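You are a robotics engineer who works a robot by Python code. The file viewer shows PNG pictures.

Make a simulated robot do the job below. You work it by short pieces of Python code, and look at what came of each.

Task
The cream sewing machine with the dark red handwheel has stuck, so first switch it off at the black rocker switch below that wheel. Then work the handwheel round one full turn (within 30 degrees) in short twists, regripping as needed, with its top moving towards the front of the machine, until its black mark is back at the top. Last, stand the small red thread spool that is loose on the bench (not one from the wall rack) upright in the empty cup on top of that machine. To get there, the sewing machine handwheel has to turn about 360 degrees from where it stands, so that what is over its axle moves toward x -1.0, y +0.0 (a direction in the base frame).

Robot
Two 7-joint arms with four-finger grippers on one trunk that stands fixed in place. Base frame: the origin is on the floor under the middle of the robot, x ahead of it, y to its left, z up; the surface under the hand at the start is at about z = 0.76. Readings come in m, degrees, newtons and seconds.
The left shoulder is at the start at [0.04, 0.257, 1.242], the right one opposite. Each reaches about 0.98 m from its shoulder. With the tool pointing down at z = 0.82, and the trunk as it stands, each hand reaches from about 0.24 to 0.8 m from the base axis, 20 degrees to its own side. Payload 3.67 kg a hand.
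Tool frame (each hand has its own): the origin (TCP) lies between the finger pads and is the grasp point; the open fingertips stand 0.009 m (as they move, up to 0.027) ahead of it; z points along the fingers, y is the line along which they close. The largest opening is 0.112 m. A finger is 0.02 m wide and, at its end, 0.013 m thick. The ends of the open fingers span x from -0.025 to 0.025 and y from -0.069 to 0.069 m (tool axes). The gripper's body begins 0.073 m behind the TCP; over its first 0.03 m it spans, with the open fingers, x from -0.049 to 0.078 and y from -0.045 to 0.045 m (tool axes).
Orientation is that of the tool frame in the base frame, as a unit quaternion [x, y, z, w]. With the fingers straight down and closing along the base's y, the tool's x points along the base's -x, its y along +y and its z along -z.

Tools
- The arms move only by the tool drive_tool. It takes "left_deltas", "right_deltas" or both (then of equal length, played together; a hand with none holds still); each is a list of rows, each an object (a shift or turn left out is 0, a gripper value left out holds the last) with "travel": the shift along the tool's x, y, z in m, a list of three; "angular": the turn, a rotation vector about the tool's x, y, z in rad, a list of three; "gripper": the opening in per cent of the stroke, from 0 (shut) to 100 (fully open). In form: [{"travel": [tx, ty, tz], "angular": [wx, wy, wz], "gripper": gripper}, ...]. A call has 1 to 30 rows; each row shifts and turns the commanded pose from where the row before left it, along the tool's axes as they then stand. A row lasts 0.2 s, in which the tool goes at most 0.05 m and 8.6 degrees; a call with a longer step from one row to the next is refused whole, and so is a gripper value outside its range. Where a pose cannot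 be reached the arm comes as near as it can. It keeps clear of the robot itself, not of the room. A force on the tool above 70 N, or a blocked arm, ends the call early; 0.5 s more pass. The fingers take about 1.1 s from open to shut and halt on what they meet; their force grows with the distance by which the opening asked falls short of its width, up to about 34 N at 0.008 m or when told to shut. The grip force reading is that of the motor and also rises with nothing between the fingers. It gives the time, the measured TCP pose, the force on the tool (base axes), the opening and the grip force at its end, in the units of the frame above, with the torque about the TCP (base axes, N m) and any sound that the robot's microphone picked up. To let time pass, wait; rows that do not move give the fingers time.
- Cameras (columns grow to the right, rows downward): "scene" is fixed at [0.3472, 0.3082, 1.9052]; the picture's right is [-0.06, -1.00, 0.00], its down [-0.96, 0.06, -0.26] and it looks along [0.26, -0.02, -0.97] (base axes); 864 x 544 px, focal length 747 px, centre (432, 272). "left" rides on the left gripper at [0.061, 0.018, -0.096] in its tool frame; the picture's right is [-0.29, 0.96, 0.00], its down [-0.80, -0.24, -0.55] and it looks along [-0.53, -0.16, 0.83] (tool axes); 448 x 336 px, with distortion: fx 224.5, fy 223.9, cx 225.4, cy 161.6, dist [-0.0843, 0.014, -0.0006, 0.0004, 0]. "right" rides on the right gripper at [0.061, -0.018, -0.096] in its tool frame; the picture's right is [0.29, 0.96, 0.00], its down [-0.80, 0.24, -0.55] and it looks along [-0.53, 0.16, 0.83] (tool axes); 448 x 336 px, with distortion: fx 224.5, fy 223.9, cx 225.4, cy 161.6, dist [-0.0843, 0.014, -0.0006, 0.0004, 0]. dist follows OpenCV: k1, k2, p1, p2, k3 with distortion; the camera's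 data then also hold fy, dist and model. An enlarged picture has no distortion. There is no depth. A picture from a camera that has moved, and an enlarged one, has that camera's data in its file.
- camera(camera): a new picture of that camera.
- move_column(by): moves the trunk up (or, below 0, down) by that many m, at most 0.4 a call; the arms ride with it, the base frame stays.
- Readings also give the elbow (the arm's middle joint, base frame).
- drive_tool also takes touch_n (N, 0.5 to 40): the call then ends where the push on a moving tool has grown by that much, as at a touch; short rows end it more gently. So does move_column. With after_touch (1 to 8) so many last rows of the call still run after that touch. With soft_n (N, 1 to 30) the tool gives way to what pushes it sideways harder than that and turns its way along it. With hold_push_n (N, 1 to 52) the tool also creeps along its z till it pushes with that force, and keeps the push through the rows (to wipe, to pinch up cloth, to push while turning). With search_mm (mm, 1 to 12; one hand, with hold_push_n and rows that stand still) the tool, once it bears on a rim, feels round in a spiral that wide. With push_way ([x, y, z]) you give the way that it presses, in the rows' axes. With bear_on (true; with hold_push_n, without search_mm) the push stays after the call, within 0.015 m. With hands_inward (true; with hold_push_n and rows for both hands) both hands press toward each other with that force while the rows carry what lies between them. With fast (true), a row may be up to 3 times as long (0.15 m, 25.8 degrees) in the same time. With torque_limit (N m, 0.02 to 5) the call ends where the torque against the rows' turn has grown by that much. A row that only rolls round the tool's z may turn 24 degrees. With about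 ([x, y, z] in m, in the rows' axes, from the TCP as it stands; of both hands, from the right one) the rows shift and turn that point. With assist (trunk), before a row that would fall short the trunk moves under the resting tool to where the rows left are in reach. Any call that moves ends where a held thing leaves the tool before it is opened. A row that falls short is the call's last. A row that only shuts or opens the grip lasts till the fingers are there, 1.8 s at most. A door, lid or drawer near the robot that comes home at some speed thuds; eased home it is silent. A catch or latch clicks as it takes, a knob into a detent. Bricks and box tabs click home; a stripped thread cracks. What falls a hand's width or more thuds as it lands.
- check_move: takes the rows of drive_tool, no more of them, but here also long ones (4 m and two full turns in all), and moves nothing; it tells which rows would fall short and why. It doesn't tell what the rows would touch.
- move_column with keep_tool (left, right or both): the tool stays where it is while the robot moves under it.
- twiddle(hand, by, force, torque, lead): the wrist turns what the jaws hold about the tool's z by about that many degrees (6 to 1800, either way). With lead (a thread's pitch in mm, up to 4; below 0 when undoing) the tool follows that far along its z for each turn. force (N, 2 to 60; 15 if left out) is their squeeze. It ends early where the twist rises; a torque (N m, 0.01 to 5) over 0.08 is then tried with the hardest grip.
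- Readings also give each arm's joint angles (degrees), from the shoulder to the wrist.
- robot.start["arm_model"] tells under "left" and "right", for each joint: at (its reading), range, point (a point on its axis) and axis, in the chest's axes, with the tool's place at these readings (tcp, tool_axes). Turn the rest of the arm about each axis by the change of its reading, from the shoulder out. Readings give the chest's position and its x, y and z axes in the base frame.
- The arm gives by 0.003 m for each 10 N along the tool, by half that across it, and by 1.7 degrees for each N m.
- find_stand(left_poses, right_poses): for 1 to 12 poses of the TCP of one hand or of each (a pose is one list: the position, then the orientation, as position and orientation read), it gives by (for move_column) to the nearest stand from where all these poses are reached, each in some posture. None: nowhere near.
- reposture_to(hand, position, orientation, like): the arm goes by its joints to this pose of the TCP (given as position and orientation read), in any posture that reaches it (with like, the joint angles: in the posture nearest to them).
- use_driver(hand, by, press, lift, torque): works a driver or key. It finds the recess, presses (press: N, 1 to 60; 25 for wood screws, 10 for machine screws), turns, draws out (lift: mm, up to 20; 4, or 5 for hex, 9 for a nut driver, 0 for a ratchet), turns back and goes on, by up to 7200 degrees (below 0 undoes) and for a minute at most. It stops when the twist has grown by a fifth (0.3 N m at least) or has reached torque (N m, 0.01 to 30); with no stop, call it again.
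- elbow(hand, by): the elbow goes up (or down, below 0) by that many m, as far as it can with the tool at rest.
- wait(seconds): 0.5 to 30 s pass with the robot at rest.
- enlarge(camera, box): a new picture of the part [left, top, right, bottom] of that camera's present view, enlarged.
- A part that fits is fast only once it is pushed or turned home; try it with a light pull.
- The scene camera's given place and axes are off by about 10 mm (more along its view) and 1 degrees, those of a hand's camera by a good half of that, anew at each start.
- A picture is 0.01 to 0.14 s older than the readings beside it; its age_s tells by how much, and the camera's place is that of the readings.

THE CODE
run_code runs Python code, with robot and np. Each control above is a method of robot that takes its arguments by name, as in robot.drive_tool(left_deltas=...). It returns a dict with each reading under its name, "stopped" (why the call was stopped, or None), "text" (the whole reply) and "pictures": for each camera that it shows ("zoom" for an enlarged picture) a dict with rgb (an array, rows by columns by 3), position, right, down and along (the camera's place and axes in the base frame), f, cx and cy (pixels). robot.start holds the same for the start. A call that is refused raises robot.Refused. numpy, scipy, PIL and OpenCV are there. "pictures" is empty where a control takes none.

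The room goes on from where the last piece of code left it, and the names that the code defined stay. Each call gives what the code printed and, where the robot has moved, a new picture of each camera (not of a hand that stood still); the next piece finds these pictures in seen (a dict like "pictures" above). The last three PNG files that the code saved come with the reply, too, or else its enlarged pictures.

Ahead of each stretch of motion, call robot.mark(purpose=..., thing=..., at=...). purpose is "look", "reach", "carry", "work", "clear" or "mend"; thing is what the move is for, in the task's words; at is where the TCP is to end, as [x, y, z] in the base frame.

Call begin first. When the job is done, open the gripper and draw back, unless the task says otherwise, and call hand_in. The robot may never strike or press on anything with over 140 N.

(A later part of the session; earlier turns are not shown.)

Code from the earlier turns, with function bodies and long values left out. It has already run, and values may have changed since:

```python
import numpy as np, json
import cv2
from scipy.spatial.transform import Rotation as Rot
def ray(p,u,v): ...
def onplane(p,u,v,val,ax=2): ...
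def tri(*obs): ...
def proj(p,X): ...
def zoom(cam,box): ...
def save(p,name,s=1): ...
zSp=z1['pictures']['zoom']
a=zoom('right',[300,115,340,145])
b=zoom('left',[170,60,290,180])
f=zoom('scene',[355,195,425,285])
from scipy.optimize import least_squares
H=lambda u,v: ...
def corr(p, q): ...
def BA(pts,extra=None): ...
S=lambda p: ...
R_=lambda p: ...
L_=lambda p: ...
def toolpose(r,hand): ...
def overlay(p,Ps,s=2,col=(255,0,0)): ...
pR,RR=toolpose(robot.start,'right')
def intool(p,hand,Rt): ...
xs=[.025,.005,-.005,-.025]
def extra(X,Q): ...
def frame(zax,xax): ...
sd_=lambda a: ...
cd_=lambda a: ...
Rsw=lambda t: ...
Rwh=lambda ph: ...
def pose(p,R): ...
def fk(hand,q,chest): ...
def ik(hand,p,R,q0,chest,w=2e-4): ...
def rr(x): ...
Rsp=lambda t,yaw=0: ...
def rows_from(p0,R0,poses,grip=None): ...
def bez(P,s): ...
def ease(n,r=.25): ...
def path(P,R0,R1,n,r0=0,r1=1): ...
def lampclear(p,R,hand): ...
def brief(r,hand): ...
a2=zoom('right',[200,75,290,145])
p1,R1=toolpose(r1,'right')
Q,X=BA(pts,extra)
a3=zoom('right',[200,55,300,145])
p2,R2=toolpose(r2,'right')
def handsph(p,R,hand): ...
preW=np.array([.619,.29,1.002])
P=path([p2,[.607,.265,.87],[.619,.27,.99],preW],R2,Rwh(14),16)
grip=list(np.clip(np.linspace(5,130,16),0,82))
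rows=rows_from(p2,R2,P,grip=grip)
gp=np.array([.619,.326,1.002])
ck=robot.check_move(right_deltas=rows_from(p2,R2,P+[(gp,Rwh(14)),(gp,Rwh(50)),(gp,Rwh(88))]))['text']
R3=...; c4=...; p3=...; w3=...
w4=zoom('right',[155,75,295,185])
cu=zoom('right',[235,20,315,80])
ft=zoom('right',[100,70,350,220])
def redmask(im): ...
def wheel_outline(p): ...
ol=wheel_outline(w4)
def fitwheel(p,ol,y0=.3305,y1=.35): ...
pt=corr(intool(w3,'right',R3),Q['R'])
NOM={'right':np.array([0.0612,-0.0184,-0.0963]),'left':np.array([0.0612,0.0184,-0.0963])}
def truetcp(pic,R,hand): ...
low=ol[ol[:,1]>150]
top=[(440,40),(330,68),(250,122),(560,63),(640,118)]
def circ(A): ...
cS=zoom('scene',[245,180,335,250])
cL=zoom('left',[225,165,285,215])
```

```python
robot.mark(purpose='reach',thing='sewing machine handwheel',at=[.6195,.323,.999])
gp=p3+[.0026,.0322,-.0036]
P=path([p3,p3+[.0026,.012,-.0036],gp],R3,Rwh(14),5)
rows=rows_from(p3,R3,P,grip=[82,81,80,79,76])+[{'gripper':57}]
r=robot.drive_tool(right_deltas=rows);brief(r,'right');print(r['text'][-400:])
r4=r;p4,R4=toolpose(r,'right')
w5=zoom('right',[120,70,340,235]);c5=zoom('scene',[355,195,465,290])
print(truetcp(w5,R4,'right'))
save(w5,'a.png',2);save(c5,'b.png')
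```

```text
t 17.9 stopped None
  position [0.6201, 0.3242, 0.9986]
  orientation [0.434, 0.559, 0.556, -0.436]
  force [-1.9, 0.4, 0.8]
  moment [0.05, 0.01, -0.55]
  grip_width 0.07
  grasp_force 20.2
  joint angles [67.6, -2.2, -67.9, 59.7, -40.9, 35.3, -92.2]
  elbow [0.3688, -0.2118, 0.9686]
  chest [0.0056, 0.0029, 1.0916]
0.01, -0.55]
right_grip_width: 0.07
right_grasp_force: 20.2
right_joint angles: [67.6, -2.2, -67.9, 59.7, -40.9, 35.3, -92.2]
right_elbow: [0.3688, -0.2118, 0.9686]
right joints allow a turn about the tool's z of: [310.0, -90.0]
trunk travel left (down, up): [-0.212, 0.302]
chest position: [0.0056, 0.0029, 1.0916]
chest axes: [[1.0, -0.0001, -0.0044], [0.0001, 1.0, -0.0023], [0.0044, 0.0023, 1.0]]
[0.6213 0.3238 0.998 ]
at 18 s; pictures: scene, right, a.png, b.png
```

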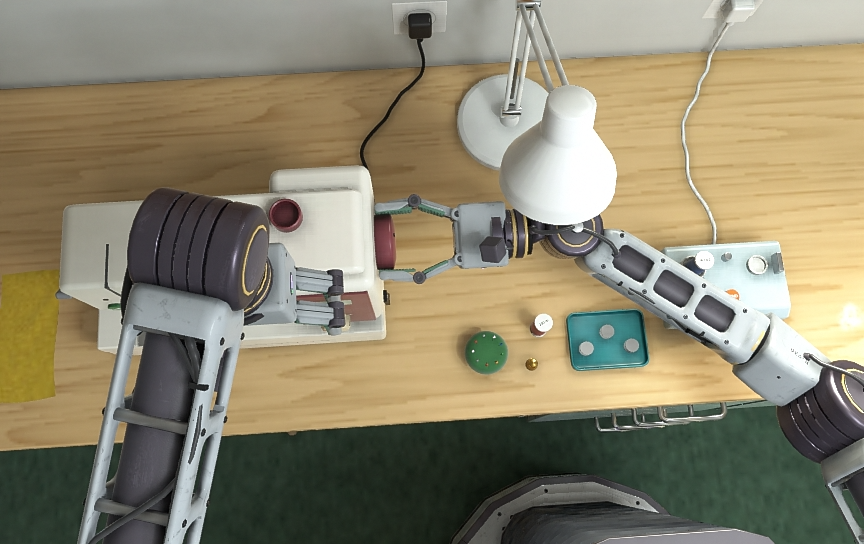

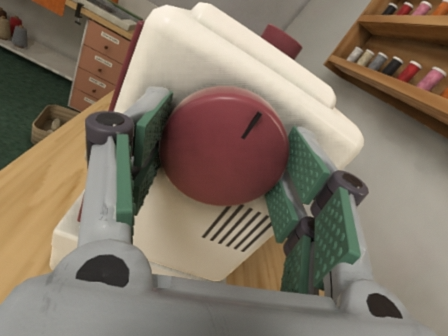

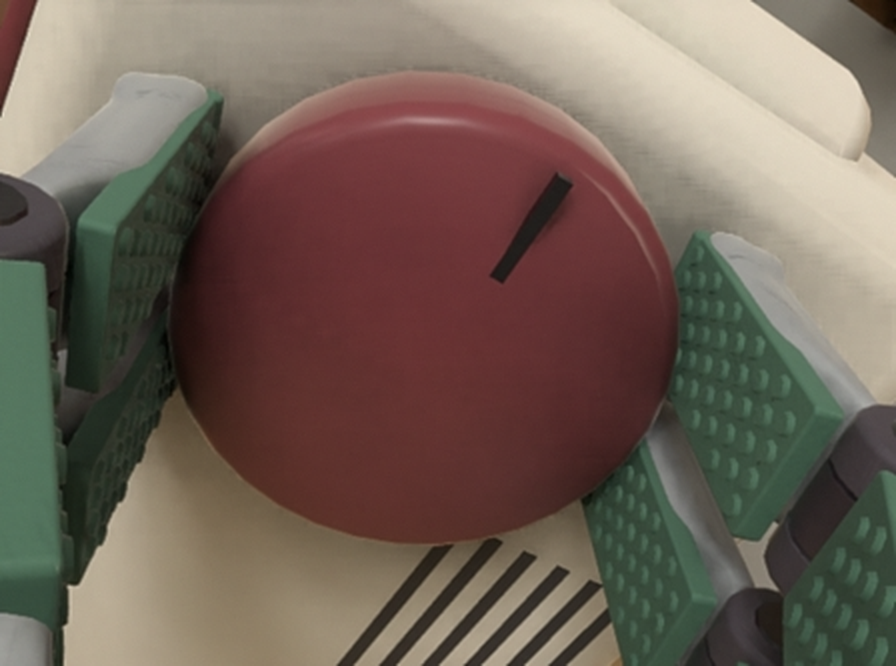

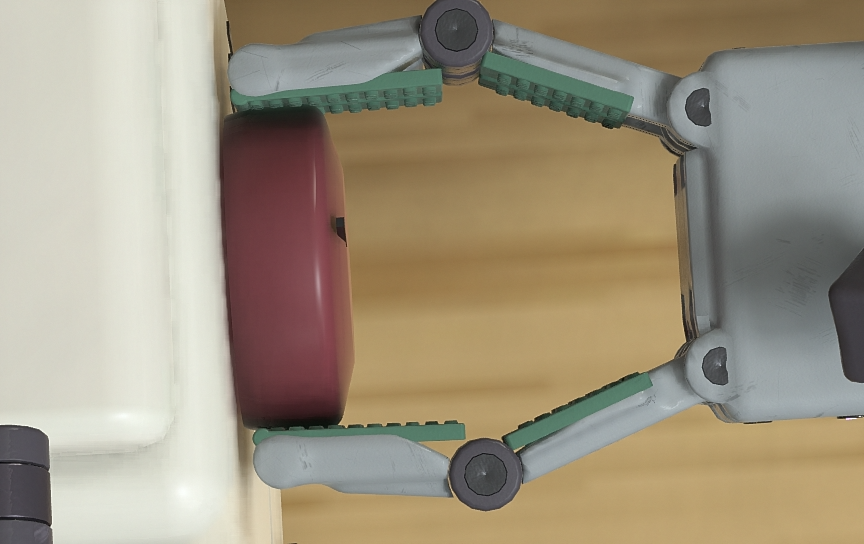

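```python
robot.mark(purpose='work',thing='sewing machine handwheel',at=[.62,.324,.998])
def roll(deg,n,grip=None):
    s=np.diff(np.r_[0,ease(n,.3)])
    return [dict({'angular':[0,0,float(np.radians(deg)*x)]},**({} if grip is None else {'gripper':grip})) for x in s]
WC=np.array([.6195,.997])
def markangle(p):
    pc_=R_(p);angs=np.arange(0,360,.5);rad=np.linspace(.019,.029,8)
    o=wheel_outline(p);A=np.array([onplane(pc_,u,v,.332,1) for u,v in o[o[:,1]>o[:,1].mean()][::3]])
    cc=least_squares(lambda x:np.hypot(*(A[:,[0,2]]-x).T)-.0355,WC,loss='soft_l1',f_scale=.0003).x
    val=[]
    for a_ in angs:
        uv=np.array([proj(pc_,[cc[0]-q*sd_(a_),.3255,cc[1]+q*cd_(a_)]) for q in rad]).astype(int)
        val.append(p['rgb'][uv[:,1].clip(0,p['rgb'].shape[0]-1),uv[:,0].clip(0,p['rgb'].shape[1]-1),0].mean())
    val=np.array(val);val=np.convolve(np.r_[val[-6:],val,val[:6]],np.ones(13)/13,'valid')
    return angs[val.argmin()],round(val.min()),round(np.median(val)),cc
print('mark before',markangle(w5))
r=robot.drive_tool(right_deltas=roll(-72,9),torque_limit=1.5);brief(r,'right');print(r['text'][-330:])
w6=zoom('right',[120,70,340,235]);print('mark',markangle(w6));save(w6,'a.png',2)
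```

```text
mark before (np.float64(3.0), 42, 88, array([0.6213, 1.0003]))
t 20.0 stopped None
  position [0.6217, 0.3232, 1.001]
  orientation [0.026, 0.707, 0.706, -0.024]
  force [2.1, 2.6, 3.5]
  moment [-0.47, 0.0, 0.11]
  grip_width 0.0695
  grasp_force 19.5
  joint angles [61.6, -5.1, -57.3, 60.1, -57.7, 39.5, -157.2]
  elbow [0.3502, -0.1981, 0.9445]
  chest [0.0058, 0.0033, 1.0917]
t_joint angles: [61.6, -5.1, -57.3, 60.1, -57.7, 39.5, -157.2]
right_elbow: [0.3502, -0.1981, 0.9445]
right joints allow a turn about the tool's z of: [360.0, -10.0]
trunk travel left (down, up): [-0.212, 0.302]
chest position: [0.0058, 0.0033, 1.0917]
chest axes: [[1.0, 0.0, -0.0046], [0.0, 1.0, -0.0027], [0.0046, 0.0027, 1.0]]
mark (np.float64(72.5), 38, 70, array([0.6213, 0.9999]))
at 20 s; pictures: scene, right, a.png
```

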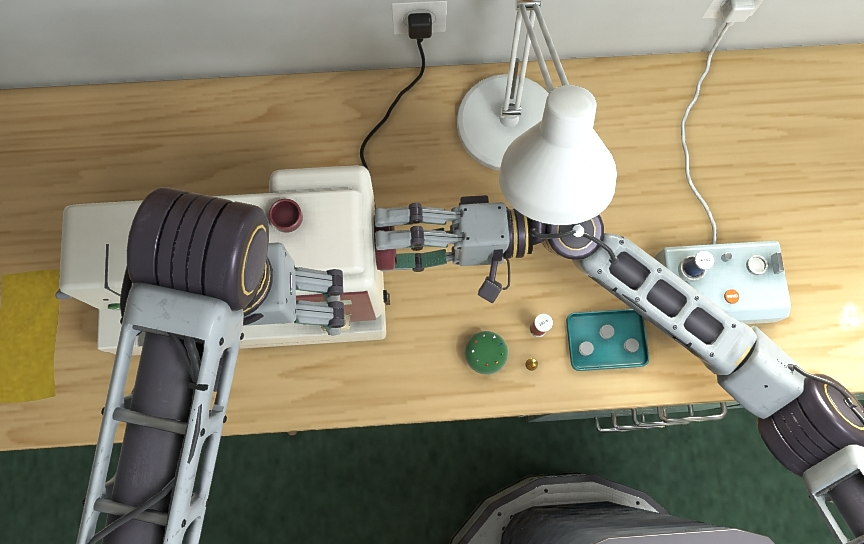

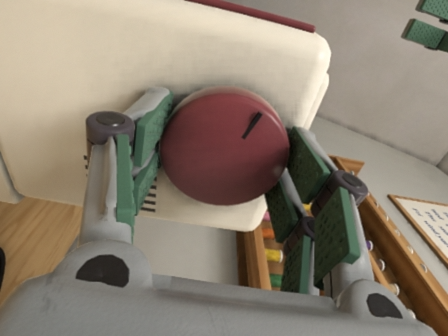

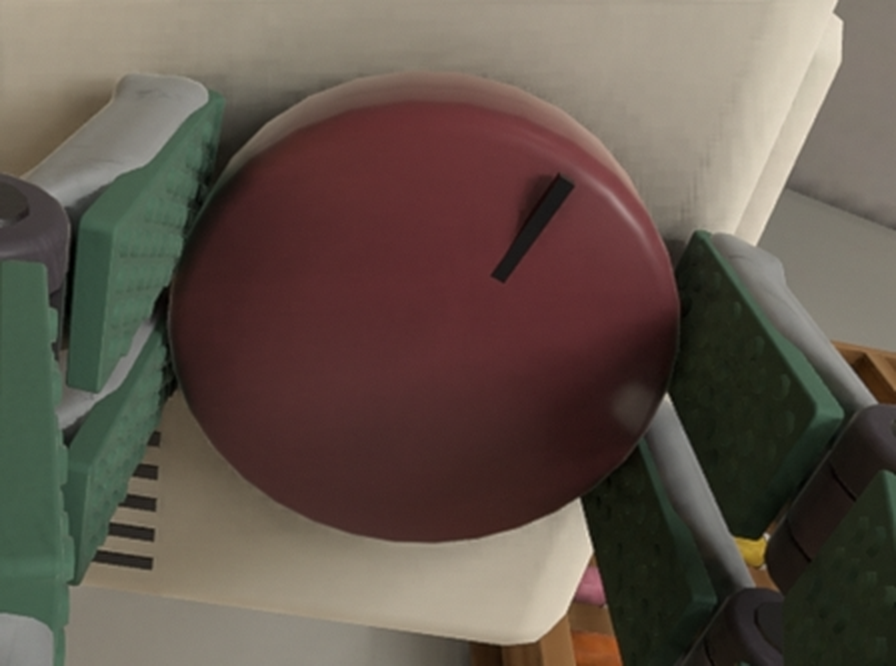

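```python
def phi(r):
    x=Rot.from_quat(r['right_orientation']).apply([1,0,0]);return np.degrees(np.arctan2(-x[0],x[2]))
def line(r,tag):
    w=zoom('right',[120,70,340,235]);m_=markangle(w)
    print(tag,'stop',r['stopped'],'phi',round(phi(r),1),'mark',m_,'p',r['right_position'],'F',r['right_force'],'M',r['right_moment'],'w',r['right_grip_width'],'elb',r['right_elbow'],'j7',r['right_joint angles'][6],[l for l in r['text'].split('\n') if 'heard' in l or 'short' in l])
    return w,m_[0]
def stroke(back=72,fwd=72):
    robot.mark(purpose='work',thing='sewing machine handwheel',at=[.621,.324,1.0])
    r=robot.drive_tool(right_deltas=[{'gripper':76}]+roll(back,6)+[{'gripper':57}]);w,m0=line(r,'regrip')
    if r['stopped'] or np.linalg.norm(r['right_force'])>15: return r,w,m0,False
    r=robot.drive_tool(right_deltas=roll(-fwd,9),torque_limit=1.5);w,m1=line(r,'twist')
    return r,w,m1,not r['stopped'] and abs((m1-m0)%360-fwd)<8
r,w,m1,ok=stroke();save(w,'a.png',2)
```

```text
regrip stop None phi 13.8 mark (np.float64(74.5), 41, 89, array([0.6218, 0.9984])) p [0.6209, 0.3224, 0.998] F [-3.4, -0.5, 0.6] M [0.12, -0.01, -0.44] w 0.0704 elb [0.367, -0.21, 0.9638] j7 -90.4 []
twist stop None phi 86.1 mark (np.float64(143.5), 37, 71, array([0.6205, 0.9984])) p [0.6216, 0.3235, 1.0002] F [0.6, 2.4, 2.6] M [0.24, 0.01, -0.03] w 0.0697 elb [0.3552, -0.1955, 0.9442] j7 -157.6 []
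at 26 s; pictures: scene, a.png
```

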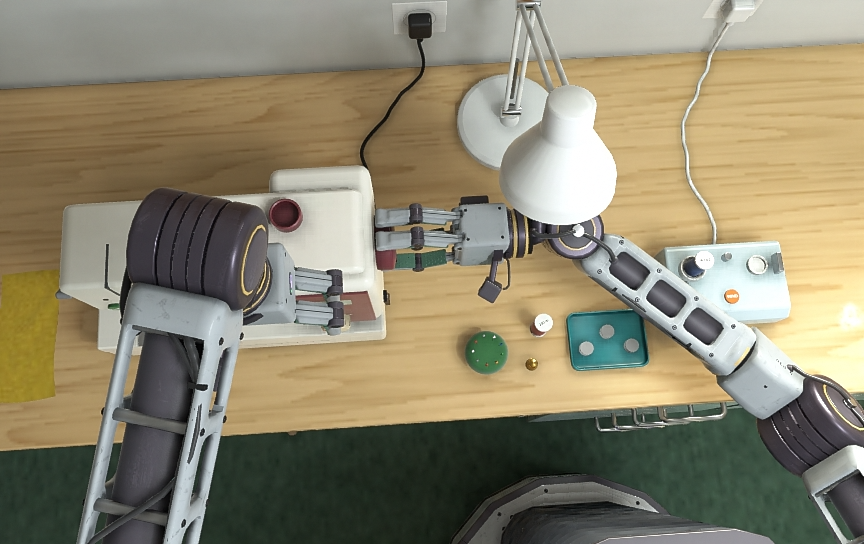

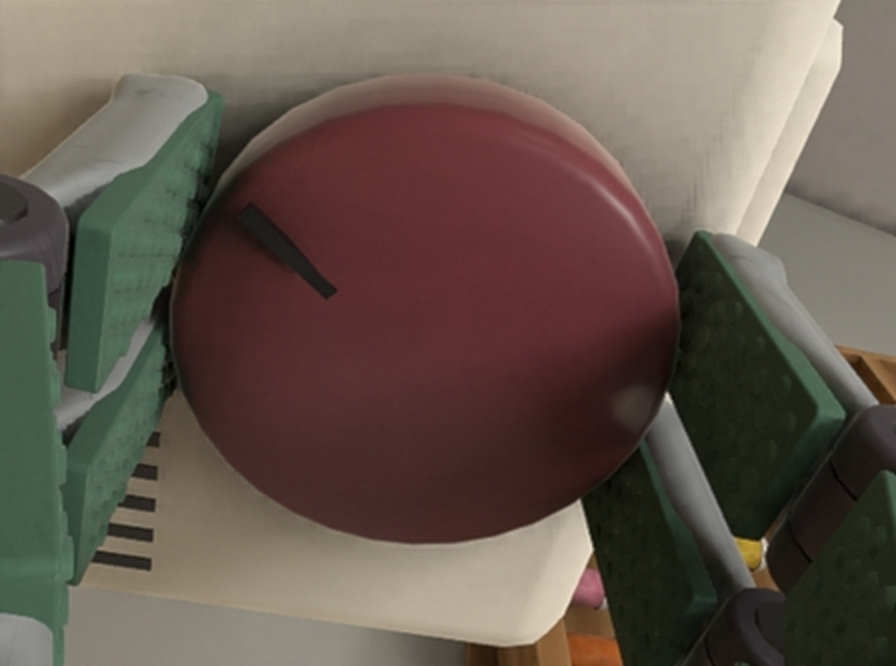

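```python
for k in range(3):
    amt=72 if k<2 else float(np.clip(360-m1,66,77))
    r,w,m1,ok=stroke(72,amt)
    if not ok: break
save(w,'a.png',2);save(robot.camera(camera='right')['pictures']['right'],'b.png',2)
```

```text
regrip stop None phi 14.0 mark (np.float64(142.5), 58, 88, array([0.6214, 1.0007])) p [0.6206, 0.3226, 0.9979] F [-0.5, -1.1, 0.7] M [-0.23, -0.03, 0.47] w 0.0704 elb [0.369, -0.2152, 0.9656] j7 -90.3 []
twist stop None phi 86.1 mark (np.float64(215.5), 43, 79, array([0.6203, 1.0003])) p [0.6222, 0.3227, 0.9999] F [3.0, 0.3, 0.6] M [0.06, 0.05, -0.15] w 0.0704 elb [0.3549, -0.1967, 0.9406] j7 -157.2 []
regrip stop None phi 13.8 mark (np.float64(213.0), 58, 94, array([0.6206, 1.0009])) p [0.6209, 0.3229, 0.9984] F [-3.0, -2.1, 0.0] M [-0.11, 0.01, 0.62] w 0.0707 elb [0.3659, -0.2084, 0.962] j7 -89.9 []
twist stop None phi 86.2 mark (np.float64(290.0), 40, 71, array([0.6201, 0.9985])) p [0.6208, 0.3234, 0.9994] F [1.6, 1.8, 1.7] M [0.29, -0.01, -0.12] w 0.0707 elb [0.3527, -0.1957, 0.9409] j7 -156.8 []
regrip stop None phi 14.1 mark (np.float64(288.0), 38, 94, array([0.6204, 0.9991])) p [0.6196, 0.3226, 1.0004] F [-2.1, 1.4, 0.3] M [0.25, 0.0, -0.76] w 0.0704 elb [0.3646, -0.2133, 0.9634] j7 -90.3 []
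twist stop None phi 83.8 mark (np.float64(359.0), 28, 79, array([0.6205, 0.9978])) p [0.6205, 0.3223, 1.0] F [1.9, -0.1, 5.3] M [-0.25, 0.04, -0.01] w 0.0704 elb [0.3519, -0.192, 0.941] j7 -154.6 []
at 42 s; pictures: scene, a.png, b.png
```

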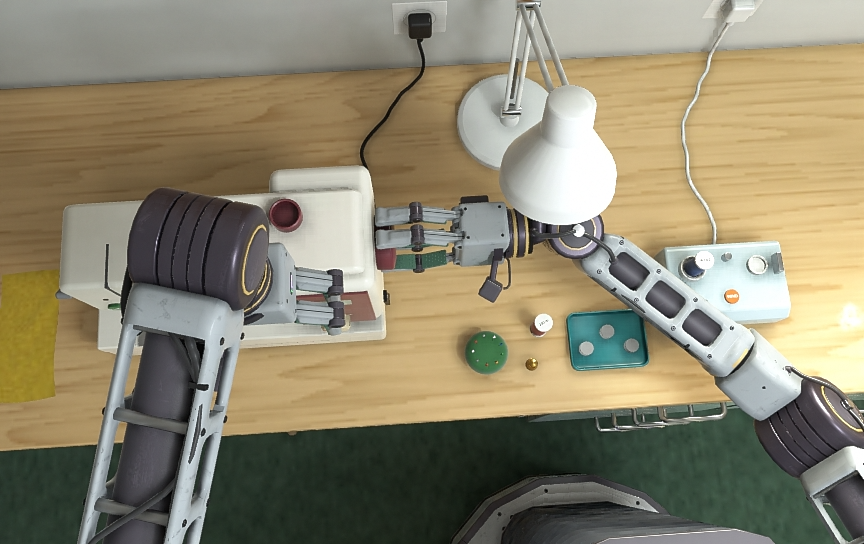

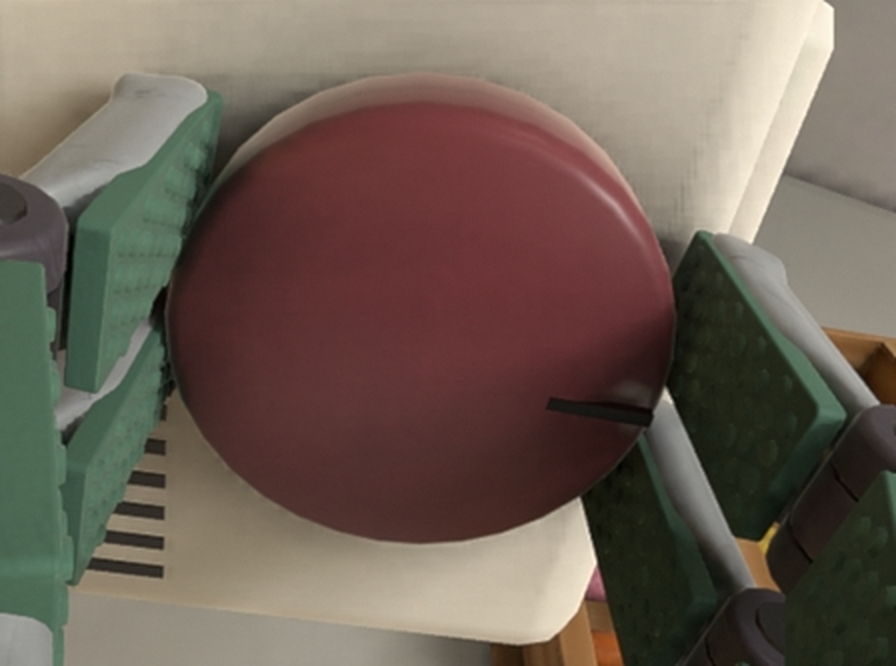

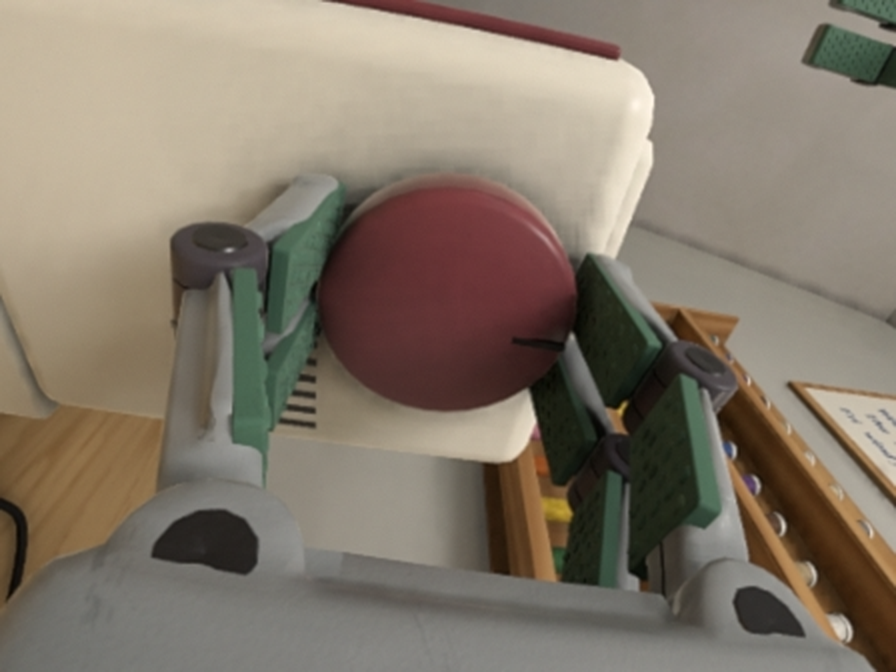

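```python
def handsph(p,R,hand,op=.09):
    sg=1 if hand=='left' else -1
    L=[([x,s*(op/2+.012),zz],.016) for x in(-.015,.015) for s in(-1,1) for zz in(.01,-.025)]
    L+=[([0,0,-.1],.062),([.068,.02*sg,-.108],.022),([0,0,-.16],.045),([0,0,-.2215],.058)]
    return [(p+R.apply(c_),r) for c_,r in L]
p5,R5=toolpose(r,'right')
park=np.array([.48,-.13,.99])
P=path([p5,[.622,.24,1.0],[.60,.24,.99],[.48,.2,.96],park],R5,Rsw(40),18,.4,1)
for p,R in P[:8]: print(p,round(lampclear(p,R,'right'),3))
lc=min(lampclear(p,R,'right') for p,R in P);print(lc)
rows=[{'gripper':82}]+rows_from(p5,R5,P)
ck=robot.check_move(right_deltas=rows)['text'];print(ck)
if 'every row is in reach' in ck and lc>.025:
    robot.mark(purpose='clear',thing='sewing machine handwheel',at=[float(v) for v in park])
    r=robot.drive_tool(right_deltas=rows);brief(r,'right')
    c6=zoom('scene',[355,195,425,285]);save(np.hstack([f['rgb'][:,250:560],c6['rgb'][:,250:560]]),'a.png')
pl,Rl=toolpose(r,'left')
preS=np.array([.497,.116,.862])
PL=path([pl,[.47,.15,1.17],[.465,.12,.93],preS],Rl,Rsp(0),18)
for p,R in PL: print(p,round(lampclear(p,R,'left'),3))
print(robot.check_move(left_deltas=rows_from(pl,Rl,PL+[(np.array(x),Rsp(0)) for x in ([.5364,.1147,.818],[.48,.12,.9],[.48,.2,1.1],[.55,.35,1.17],[.642,.451,1.15],[.642,.451,1.11])]))['text'])
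```

```text
[0.6206 0.3183 1.    ] 0.034
[0.6204 0.3063 0.9998] 0.033
[0.6183 0.2864 0.9989] 0.035
[0.6084 0.2606 0.9956] 0.038
[0.5866 0.2326 0.9896] 0.043
[0.5639 0.2051 0.9845] 0.054
[0.5439 0.1754 0.981 ] 0.065
[0.5273 0.1436 0.9788] 0.074
0.03284549004774659
every row is in reach
t 47.6 stopped None
  position [0.4788, -0.1296, 0.9863]
  orientation [0.0, 0.906, 0.424, -0.002]
  force [-0.3, -0.8, 0.1]
  moment [0.05, 0.02, 0.0]
  grip_width 0.0919
  grasp_force 0.0
  joint angles [60.5, 65.9, -51.4, 119.0, -61.4, 67.3, -134.0]
  elbow [0.1917, -0.5685, 1.0286]
  chest [0.0043, 0.0012, 1.0914]
[0.4983 0.4414 1.2011] 0.227
[0.497  0.4287 1.1995] 0.217
[0.495  0.4076 1.1961] 0.201
[0.4921 0.3783 1.1899] 0.178
[0.4886 0.3414 1.1789] 0.15
[0.4851 0.3058 1.1643] 0.126
[0.482  0.2719 1.146 ] 0.106
[0.4793 0.2404 1.1237] 0.093
[0.4771 0.212  1.0976] 0.091
[0.4756 0.187  1.0682] 0.079
[0.475  0.1657 1.0359] 0.065
[0.4755 0.1484 1.0013] 0.06
[0.4774 0.1349 0.9652] 0.065
[0.4811 0.125  0.928 ] 0.063
[0.4859 0.1197 0.8988] 0.053
[0.491  0.1172 0.878 ] 0.048
[0.4953 0.1162 0.8659] 0.046
[0.497 0.116 0.862] 0.045
left hand would fall short: row 19 (row 19: joint 1, 2 at its end (1 is at the shoulder); short by 0.006 m and 0.0 degrees; another posture of the arm reaches the last pose; with assist the robot looks for a place from which the rows are in reach)
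at 48 s; pictures: scene, right, a.png
```

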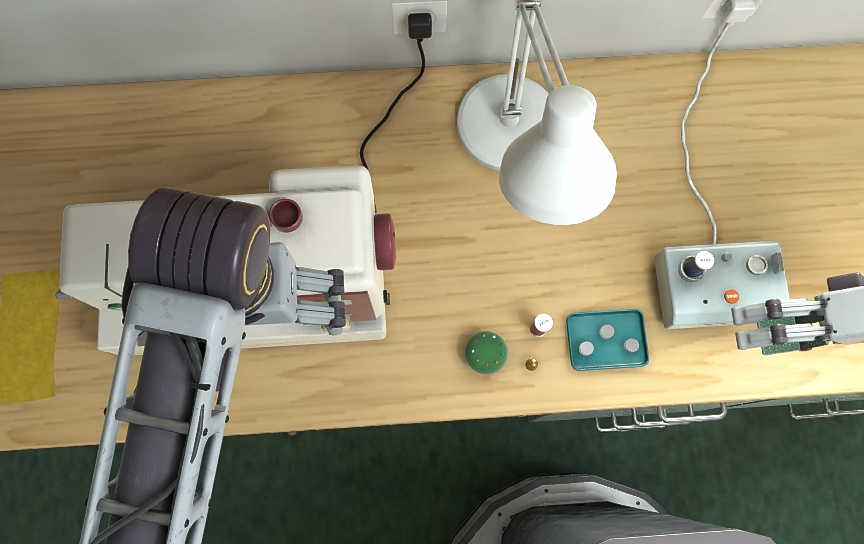

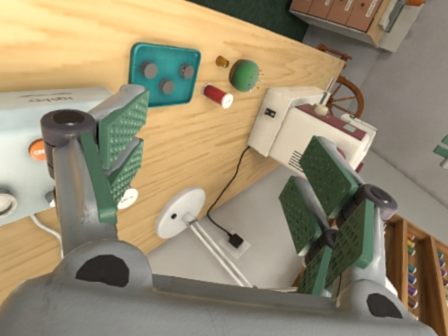

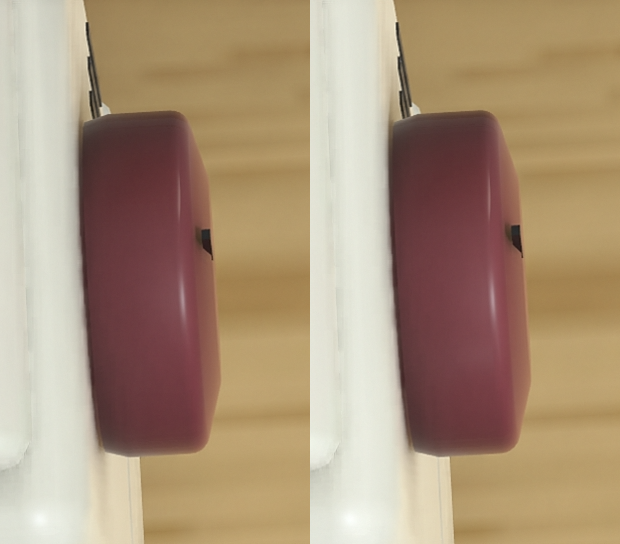

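```python
sp=zoom('right',[185,65,255,120]);save(sp,'a.png',2)
for t,yw in [(4,0),(6,0),(8,0),(4,-25),(6,-25),(8,-25)]:
    Rg=Rsp(t,yw)
    PL=path([pl,[.47,.15,1.17],[.465,.125,.93],preS],Rl,Rg,18)
    out=[]
    for gpt in ([.5364,.1147,.818],[.540,.110,.815]):
        out.append(robot.check_move(left_deltas=rows_from(pl,Rl,PL+[(np.array(x),Rg) for x in (gpt,[.48,.12,.9],[.48,.2,1.1],[.55,.35,1.17],[.642,.451,1.15],[.642,.451,1.11])]))['text'][:130])
    print(t,yw,out)
```

```text
4 0 ['every row is in reach', 'left hand would fall short: row 19 (row 19: joint 1, 2 at its end (1 is at the shoulder); short by 0.005 m and 0.0 degrees; anothe']
6 0 ['every row is in reach', 'every row is in reach']
8 0 ['every row is in reach', 'every row is in reach']
4 -25 ['every row is in reach', 'every row is in reach']
6 -25 ['every row is in reach', 'every row is in reach']
8 -25 ['every row is in reach', 'every row is in reach']
at 48 s; pictures: scene, a.png
```

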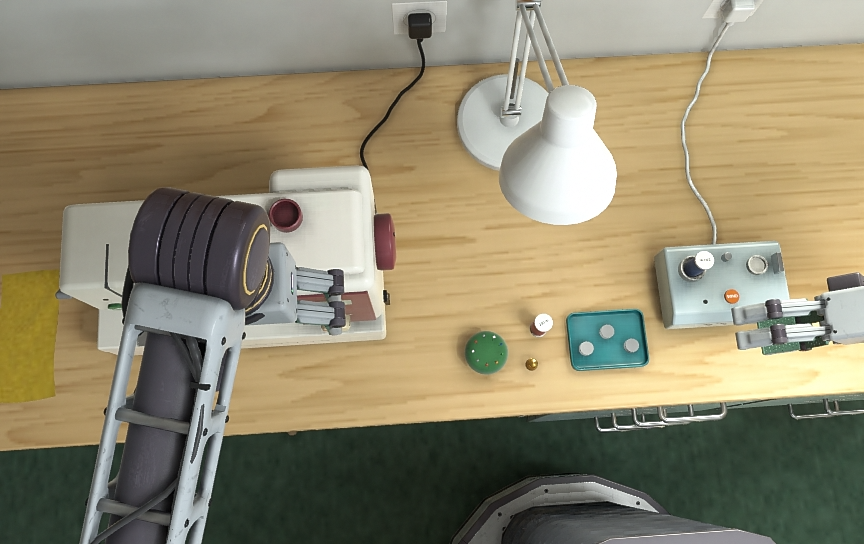

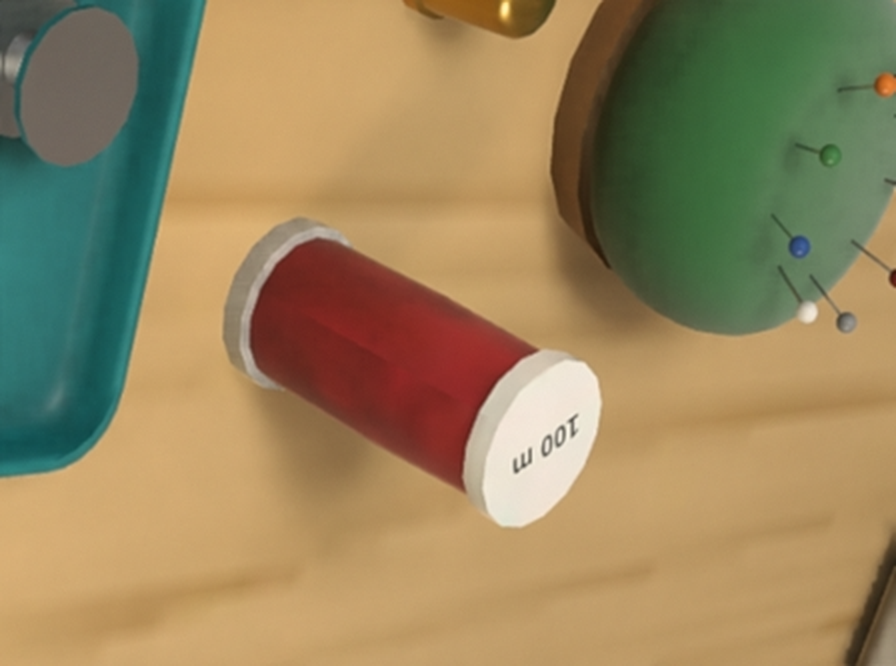

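```python
Rg=Rsp(6,-20);preS=np.array([.507,.1255,.86])
PL=path([pl,[.47,.16,1.17],[.47,.138,.93],preS],Rl,Rg,18)
print(min(lampclear(p,R,'left') for p,R in PL))
rows=rows_from(pl,Rl,PL,grip=list(np.clip(np.linspace(100,30,18),50,100)))
ck=robot.check_move(left_deltas=rows)['text'];print(ck)
if 'every row is in reach' in ck:
    robot.mark(purpose='reach',thing='small red thread spool',at=[.5355,.115,.818])
    r=robot.drive_tool(left_deltas=rows);brief(r,'left')
    r6=r;p6,R6=toolpose(r,'left')
    s1=zoom('left',[150,70,300,210]);s2=zoom('right',[180,40,320,145])
    save(overlay(L_(s1),[X['spooltop'],X['spoolbase']]),'a.png');save(overlay(R_(s2),[X['spooltop'],X['spoolbase']]+list(p6+R6.apply([[x,y,.026] for x in xs for y in(-.028,.028)]))),'b.png')
    print(truetcp(s1,R6,'left'))
```

```text
0.056534458963926705
every row is in reach
t 52.1 stopped None
  position [0.5053, 0.1262, 0.8631]
  orientation [0.17, 0.984, -0.009, 0.053]
  force [-0.4, 0.7, 0.4]
  moment [-0.01, 0.01, 0.01]
  grip_width 0.0568
  grasp_force 0.0
  joint angles [-52.4, 144.0, 47.6, 116.0, 106.2, -58.2, 46.3]
  elbow [0.2924, 0.4445, 1.2544]
  chest [0.0042, -0.0005, 1.0927]
[0.5041 0.1268 0.8613]
at 52 s; pictures: scene, left, a.png, b.png
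```

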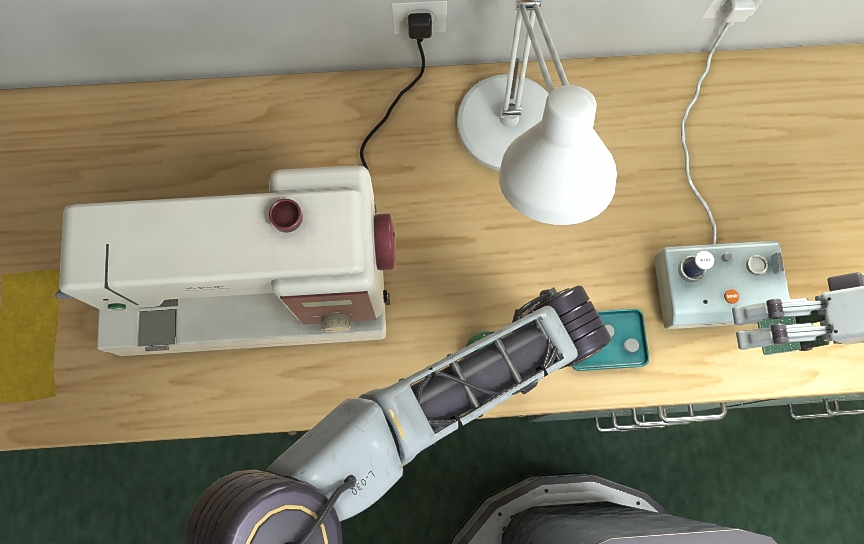

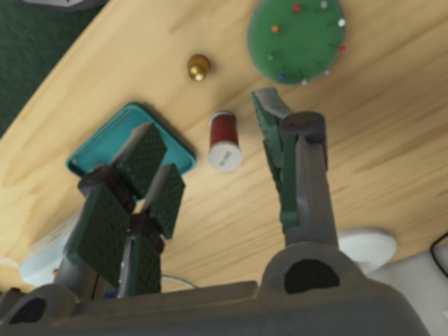

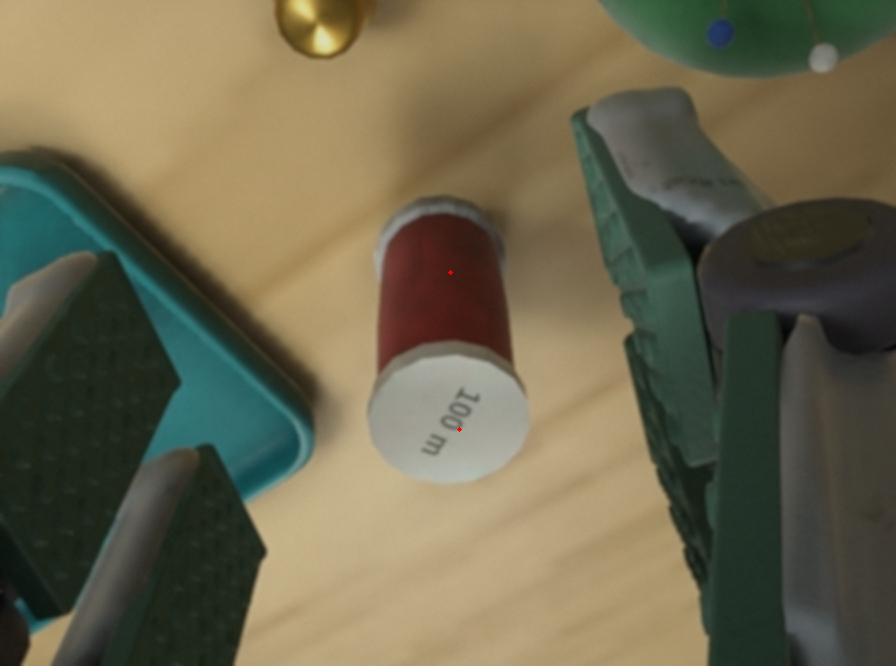

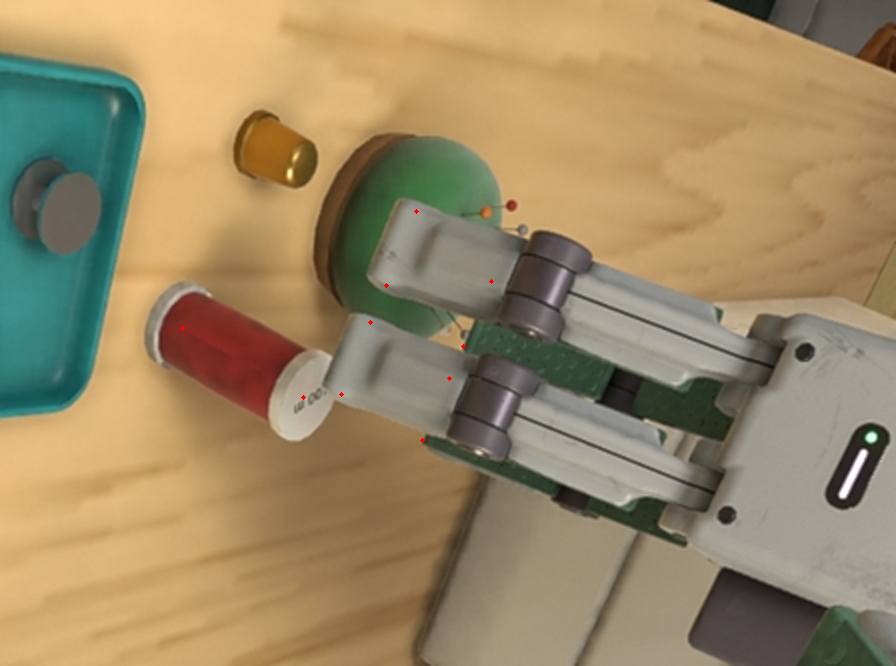

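```python
pc6=(p6+truetcp(s1,R6,'left'))/2
def at_tcp(pic,p,R,hand):
    q=dict(pic);q['position']=p+R.apply(NOM[hand]);return corr(q,Q['L' if hand=='left' else 'R'])
cam=at_tcp(s1,pc6,R6,'left')
print('dia scene',np.linalg.norm(onplane(S(zSp),457,178,.813)-onplane(S(zSp),555,178,.813)))
for zz in(.811,.813,.815): print(onplane(cam,*H(449,416),zz),np.linalg.norm(onplane(cam,*H(369,417),zz)-onplane(cam,*H(530,417),zz)))
print('base',onplane(cam,*H(440,254),.761))
print('tri',tri((cam,*H(449,416)),(R_(sp),*H(541,442))))
pt=corr(intool(s1,'left',R6),Q['L'])
for x,y,uv in [(.025,-.0284,(112,251)),(.005,-.0284,(181,384)),(-.005,-.0284,(212,443)),(-.025,-.0284,(268,552)),(.025,.0284,(570,113))]: print(x,y,onplane(pt,*H(*uv),x,0))
print(pc6)
```

```text
dia scene 0.02708673762554557
[0.5357 0.1132 0.811 ] 0.02719312585481363
[0.5344 0.1141 0.813 ] 0.026799278729837995
[0.5331 0.1149 0.815 ] 0.02640543160486233
base [0.5334 0.1147 0.761 ]
tri (array([0.535 , 0.1145, 0.8145]), [0.0013, 0.0013])
0.025 -0.0284 [ 0.025  -0.0291  0.024 ]
0.005 -0.0284 [ 0.005  -0.0294  0.0249]
-0.005 -0.0284 [-0.005  -0.0294  0.0252]
-0.025 -0.0284 [-0.025  -0.0292  0.0249]
0.025 0.0284 [0.025  0.028  0.0249]
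[0.5047 0.1265 0.8622]
at 52 s; pictures: none, as the robot has not moved
```

```python
gS=np.array([.5333,.1144,.8175])
PL=path([pc6,[.529,.116,.845],gS],R6,Rg,7)
print(min(lampclear(p,R,'left') for p,R in PL))
rows=rows_from(pc6,R6,PL,grip=[50,50,49,48,46,44,40])+[{'gripper':19}]
ck=robot.check_move(left_deltas=rows)['text'];print(ck)
if 'every row is in reach' in ck:
    robot.mark(purpose='reach',thing='small red thread spool',at=[float(v) for v in gS])
    r=robot.drive_tool(left_deltas=rows);brief(r,'left')
    r7=r;p7,R7=toolpose(r,'left')
    s3=zoom('left',[150,70,300,210]);s4=zoom('right',[185,55,275,125])
    save(s3,'a.png',2);save(s4,'b.png',2);print(truetcp(s3,R7,'left'))
```

```text
0.047218065737646274
every row is in reach
t 54.8 stopped None
  position [0.5348, 0.1143, 0.8168]
  orientation [0.175, 0.983, -0.008, 0.053]
  force [0.5, -0.9, -0.5]
  moment [-0.02, 0.01, -0.03]
  grip_width 0.0262
  grasp_force 16.2
  joint angles [-62.7, 146.5, 51.4, 109.1, 100.7, -58.2, 46.4]
  elbow [0.3219, 0.4307, 1.2171]
  chest [0.0044, -0.0005, 1.093]
[0.5335 0.112  0.8171]
at 55 s; pictures: scene, left, a.png, b.png
```

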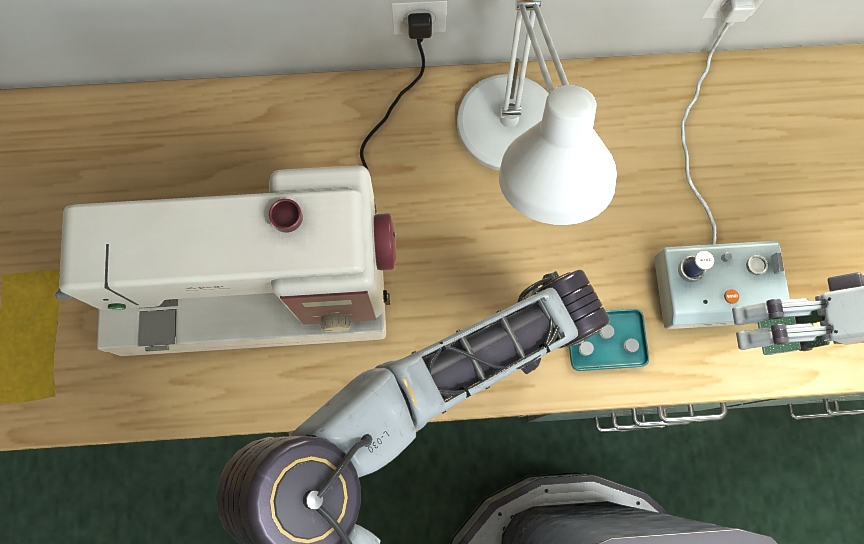

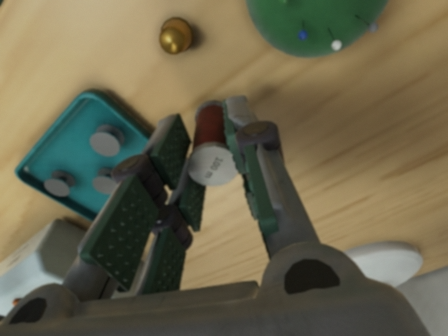

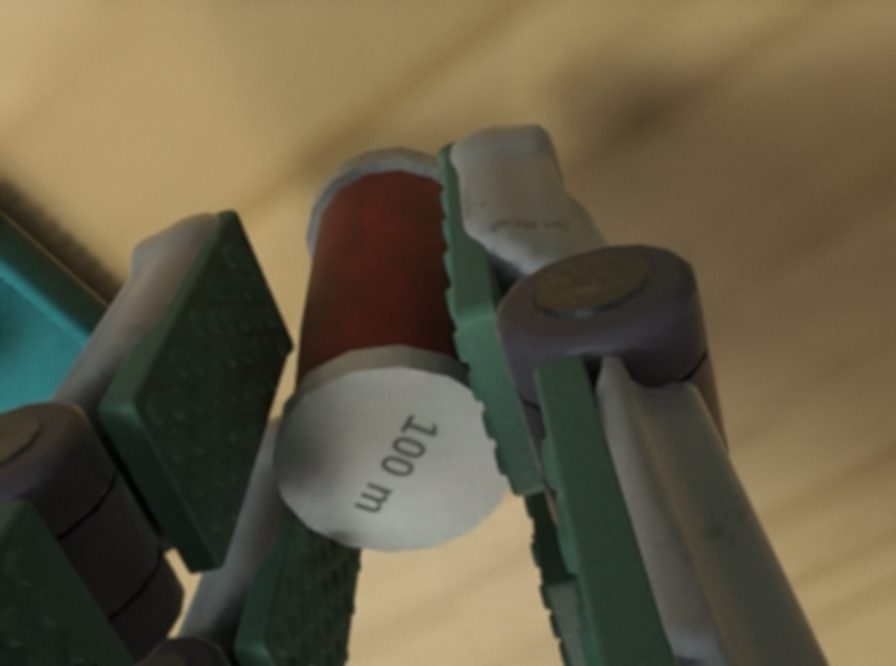

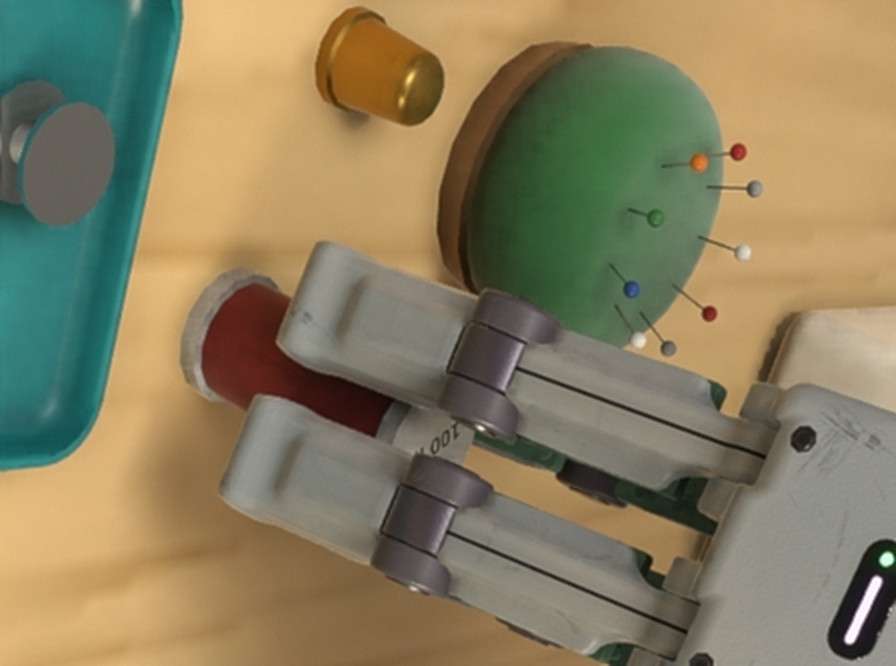

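```python
CUP,er=tri((S(cS),393,263),(L_(cL),*H(428,412)),(R_(cu),*H(462,222)));print('cup',CUP,er)
print('L only',tri((L_(cL),*H(428,412)),(L_(b),264,231)), onplane(L_(cL),*H(428,412),CUP[2]),onplane(S(cS),393,263,CUP[2]))
print('inner dia',np.linalg.norm(onplane(S(cS),288,263,CUP[2])-onplane(S(cS),498,263,CUP[2])),'outer',np.linalg.norm(onplane(S(cS),268,263,CUP[2])-onplane(S(cS),521,263,CUP[2])))
def circle(c0,r,n=[0,0,1],k=36):
    n=np.array(n,float);n/=np.linalg.norm(n);u=np.cross(n,[0,1,0]);u/=np.linalg.norm(u);v=np.cross(n,u)
    return [np.array(c0)+r*(np.cos(t)*u+np.sin(t)*v) for t in np.linspace(0,2*np.pi,k,endpoint=False)]
save(overlay(L_(cL),circle(CUP,.0165)+circle(CUP-[0,0,.018],.0195)),'a.png')
def fitcirc(p,uv,n,rad,c0):
    n=np.array(n,float)
    def rs(c):
        out=[]
        for u,v in uv:
            o,dd=ray(p,u,v);out.append(np.linalg.norm(o+dd*((c-o)@n)/(dd@n)-c)-rad)
        return out
    o=least_squares(rs,c0);return o.x,np.std(o.fun)
pt=corr(intool(s3,'left',R7),Q['L']);nT=R7.inv().apply([0,0,-1])
tp=[H(*x) for x in [(274,455),(285,500),(330,538),(390,551),(450,541),(490,513),(300,400),(350,372),(400,366),(450,378)]]
bt=[H(*x) for x in [(307,235),(313,200),(335,171),(365,153),(400,148),(430,154)]]
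T_,_=fitcirc(pt,tp,nT,.0135,[0,0,.004]);print('top in tool',T_,_,'pred base',T_+nT*.053)
print('base',fitcirc(pt,bt,nT,.0135,T_+nT*.053))
save(overlay(pt,circle(T_,.0135,nT)+circle(T_+nT*.053,.0135,nT)),'b.png')
```

```text
cup [0.6391 0.4507 1.0719] [0.0009, 0.001, 0.0007]
L only (array([0.6402, 0.4503, 1.0714]), [0.0007, 0.0007]) [0.6397 0.4497 1.0719] [0.6395 0.4515 1.0719]
inner dia 0.03157173305293623 outer 0.03803675983969049
top in tool [-0.0002 -0.0003  0.0013] 0.00011082965268605271 pred base [ 0.0055 -0.0004  0.054 ]
base (array([0.0065, 0.0005, 0.0515]), np.float64(4.685896400249256e-05))
at 55 s; pictures: a.png, b.png
```

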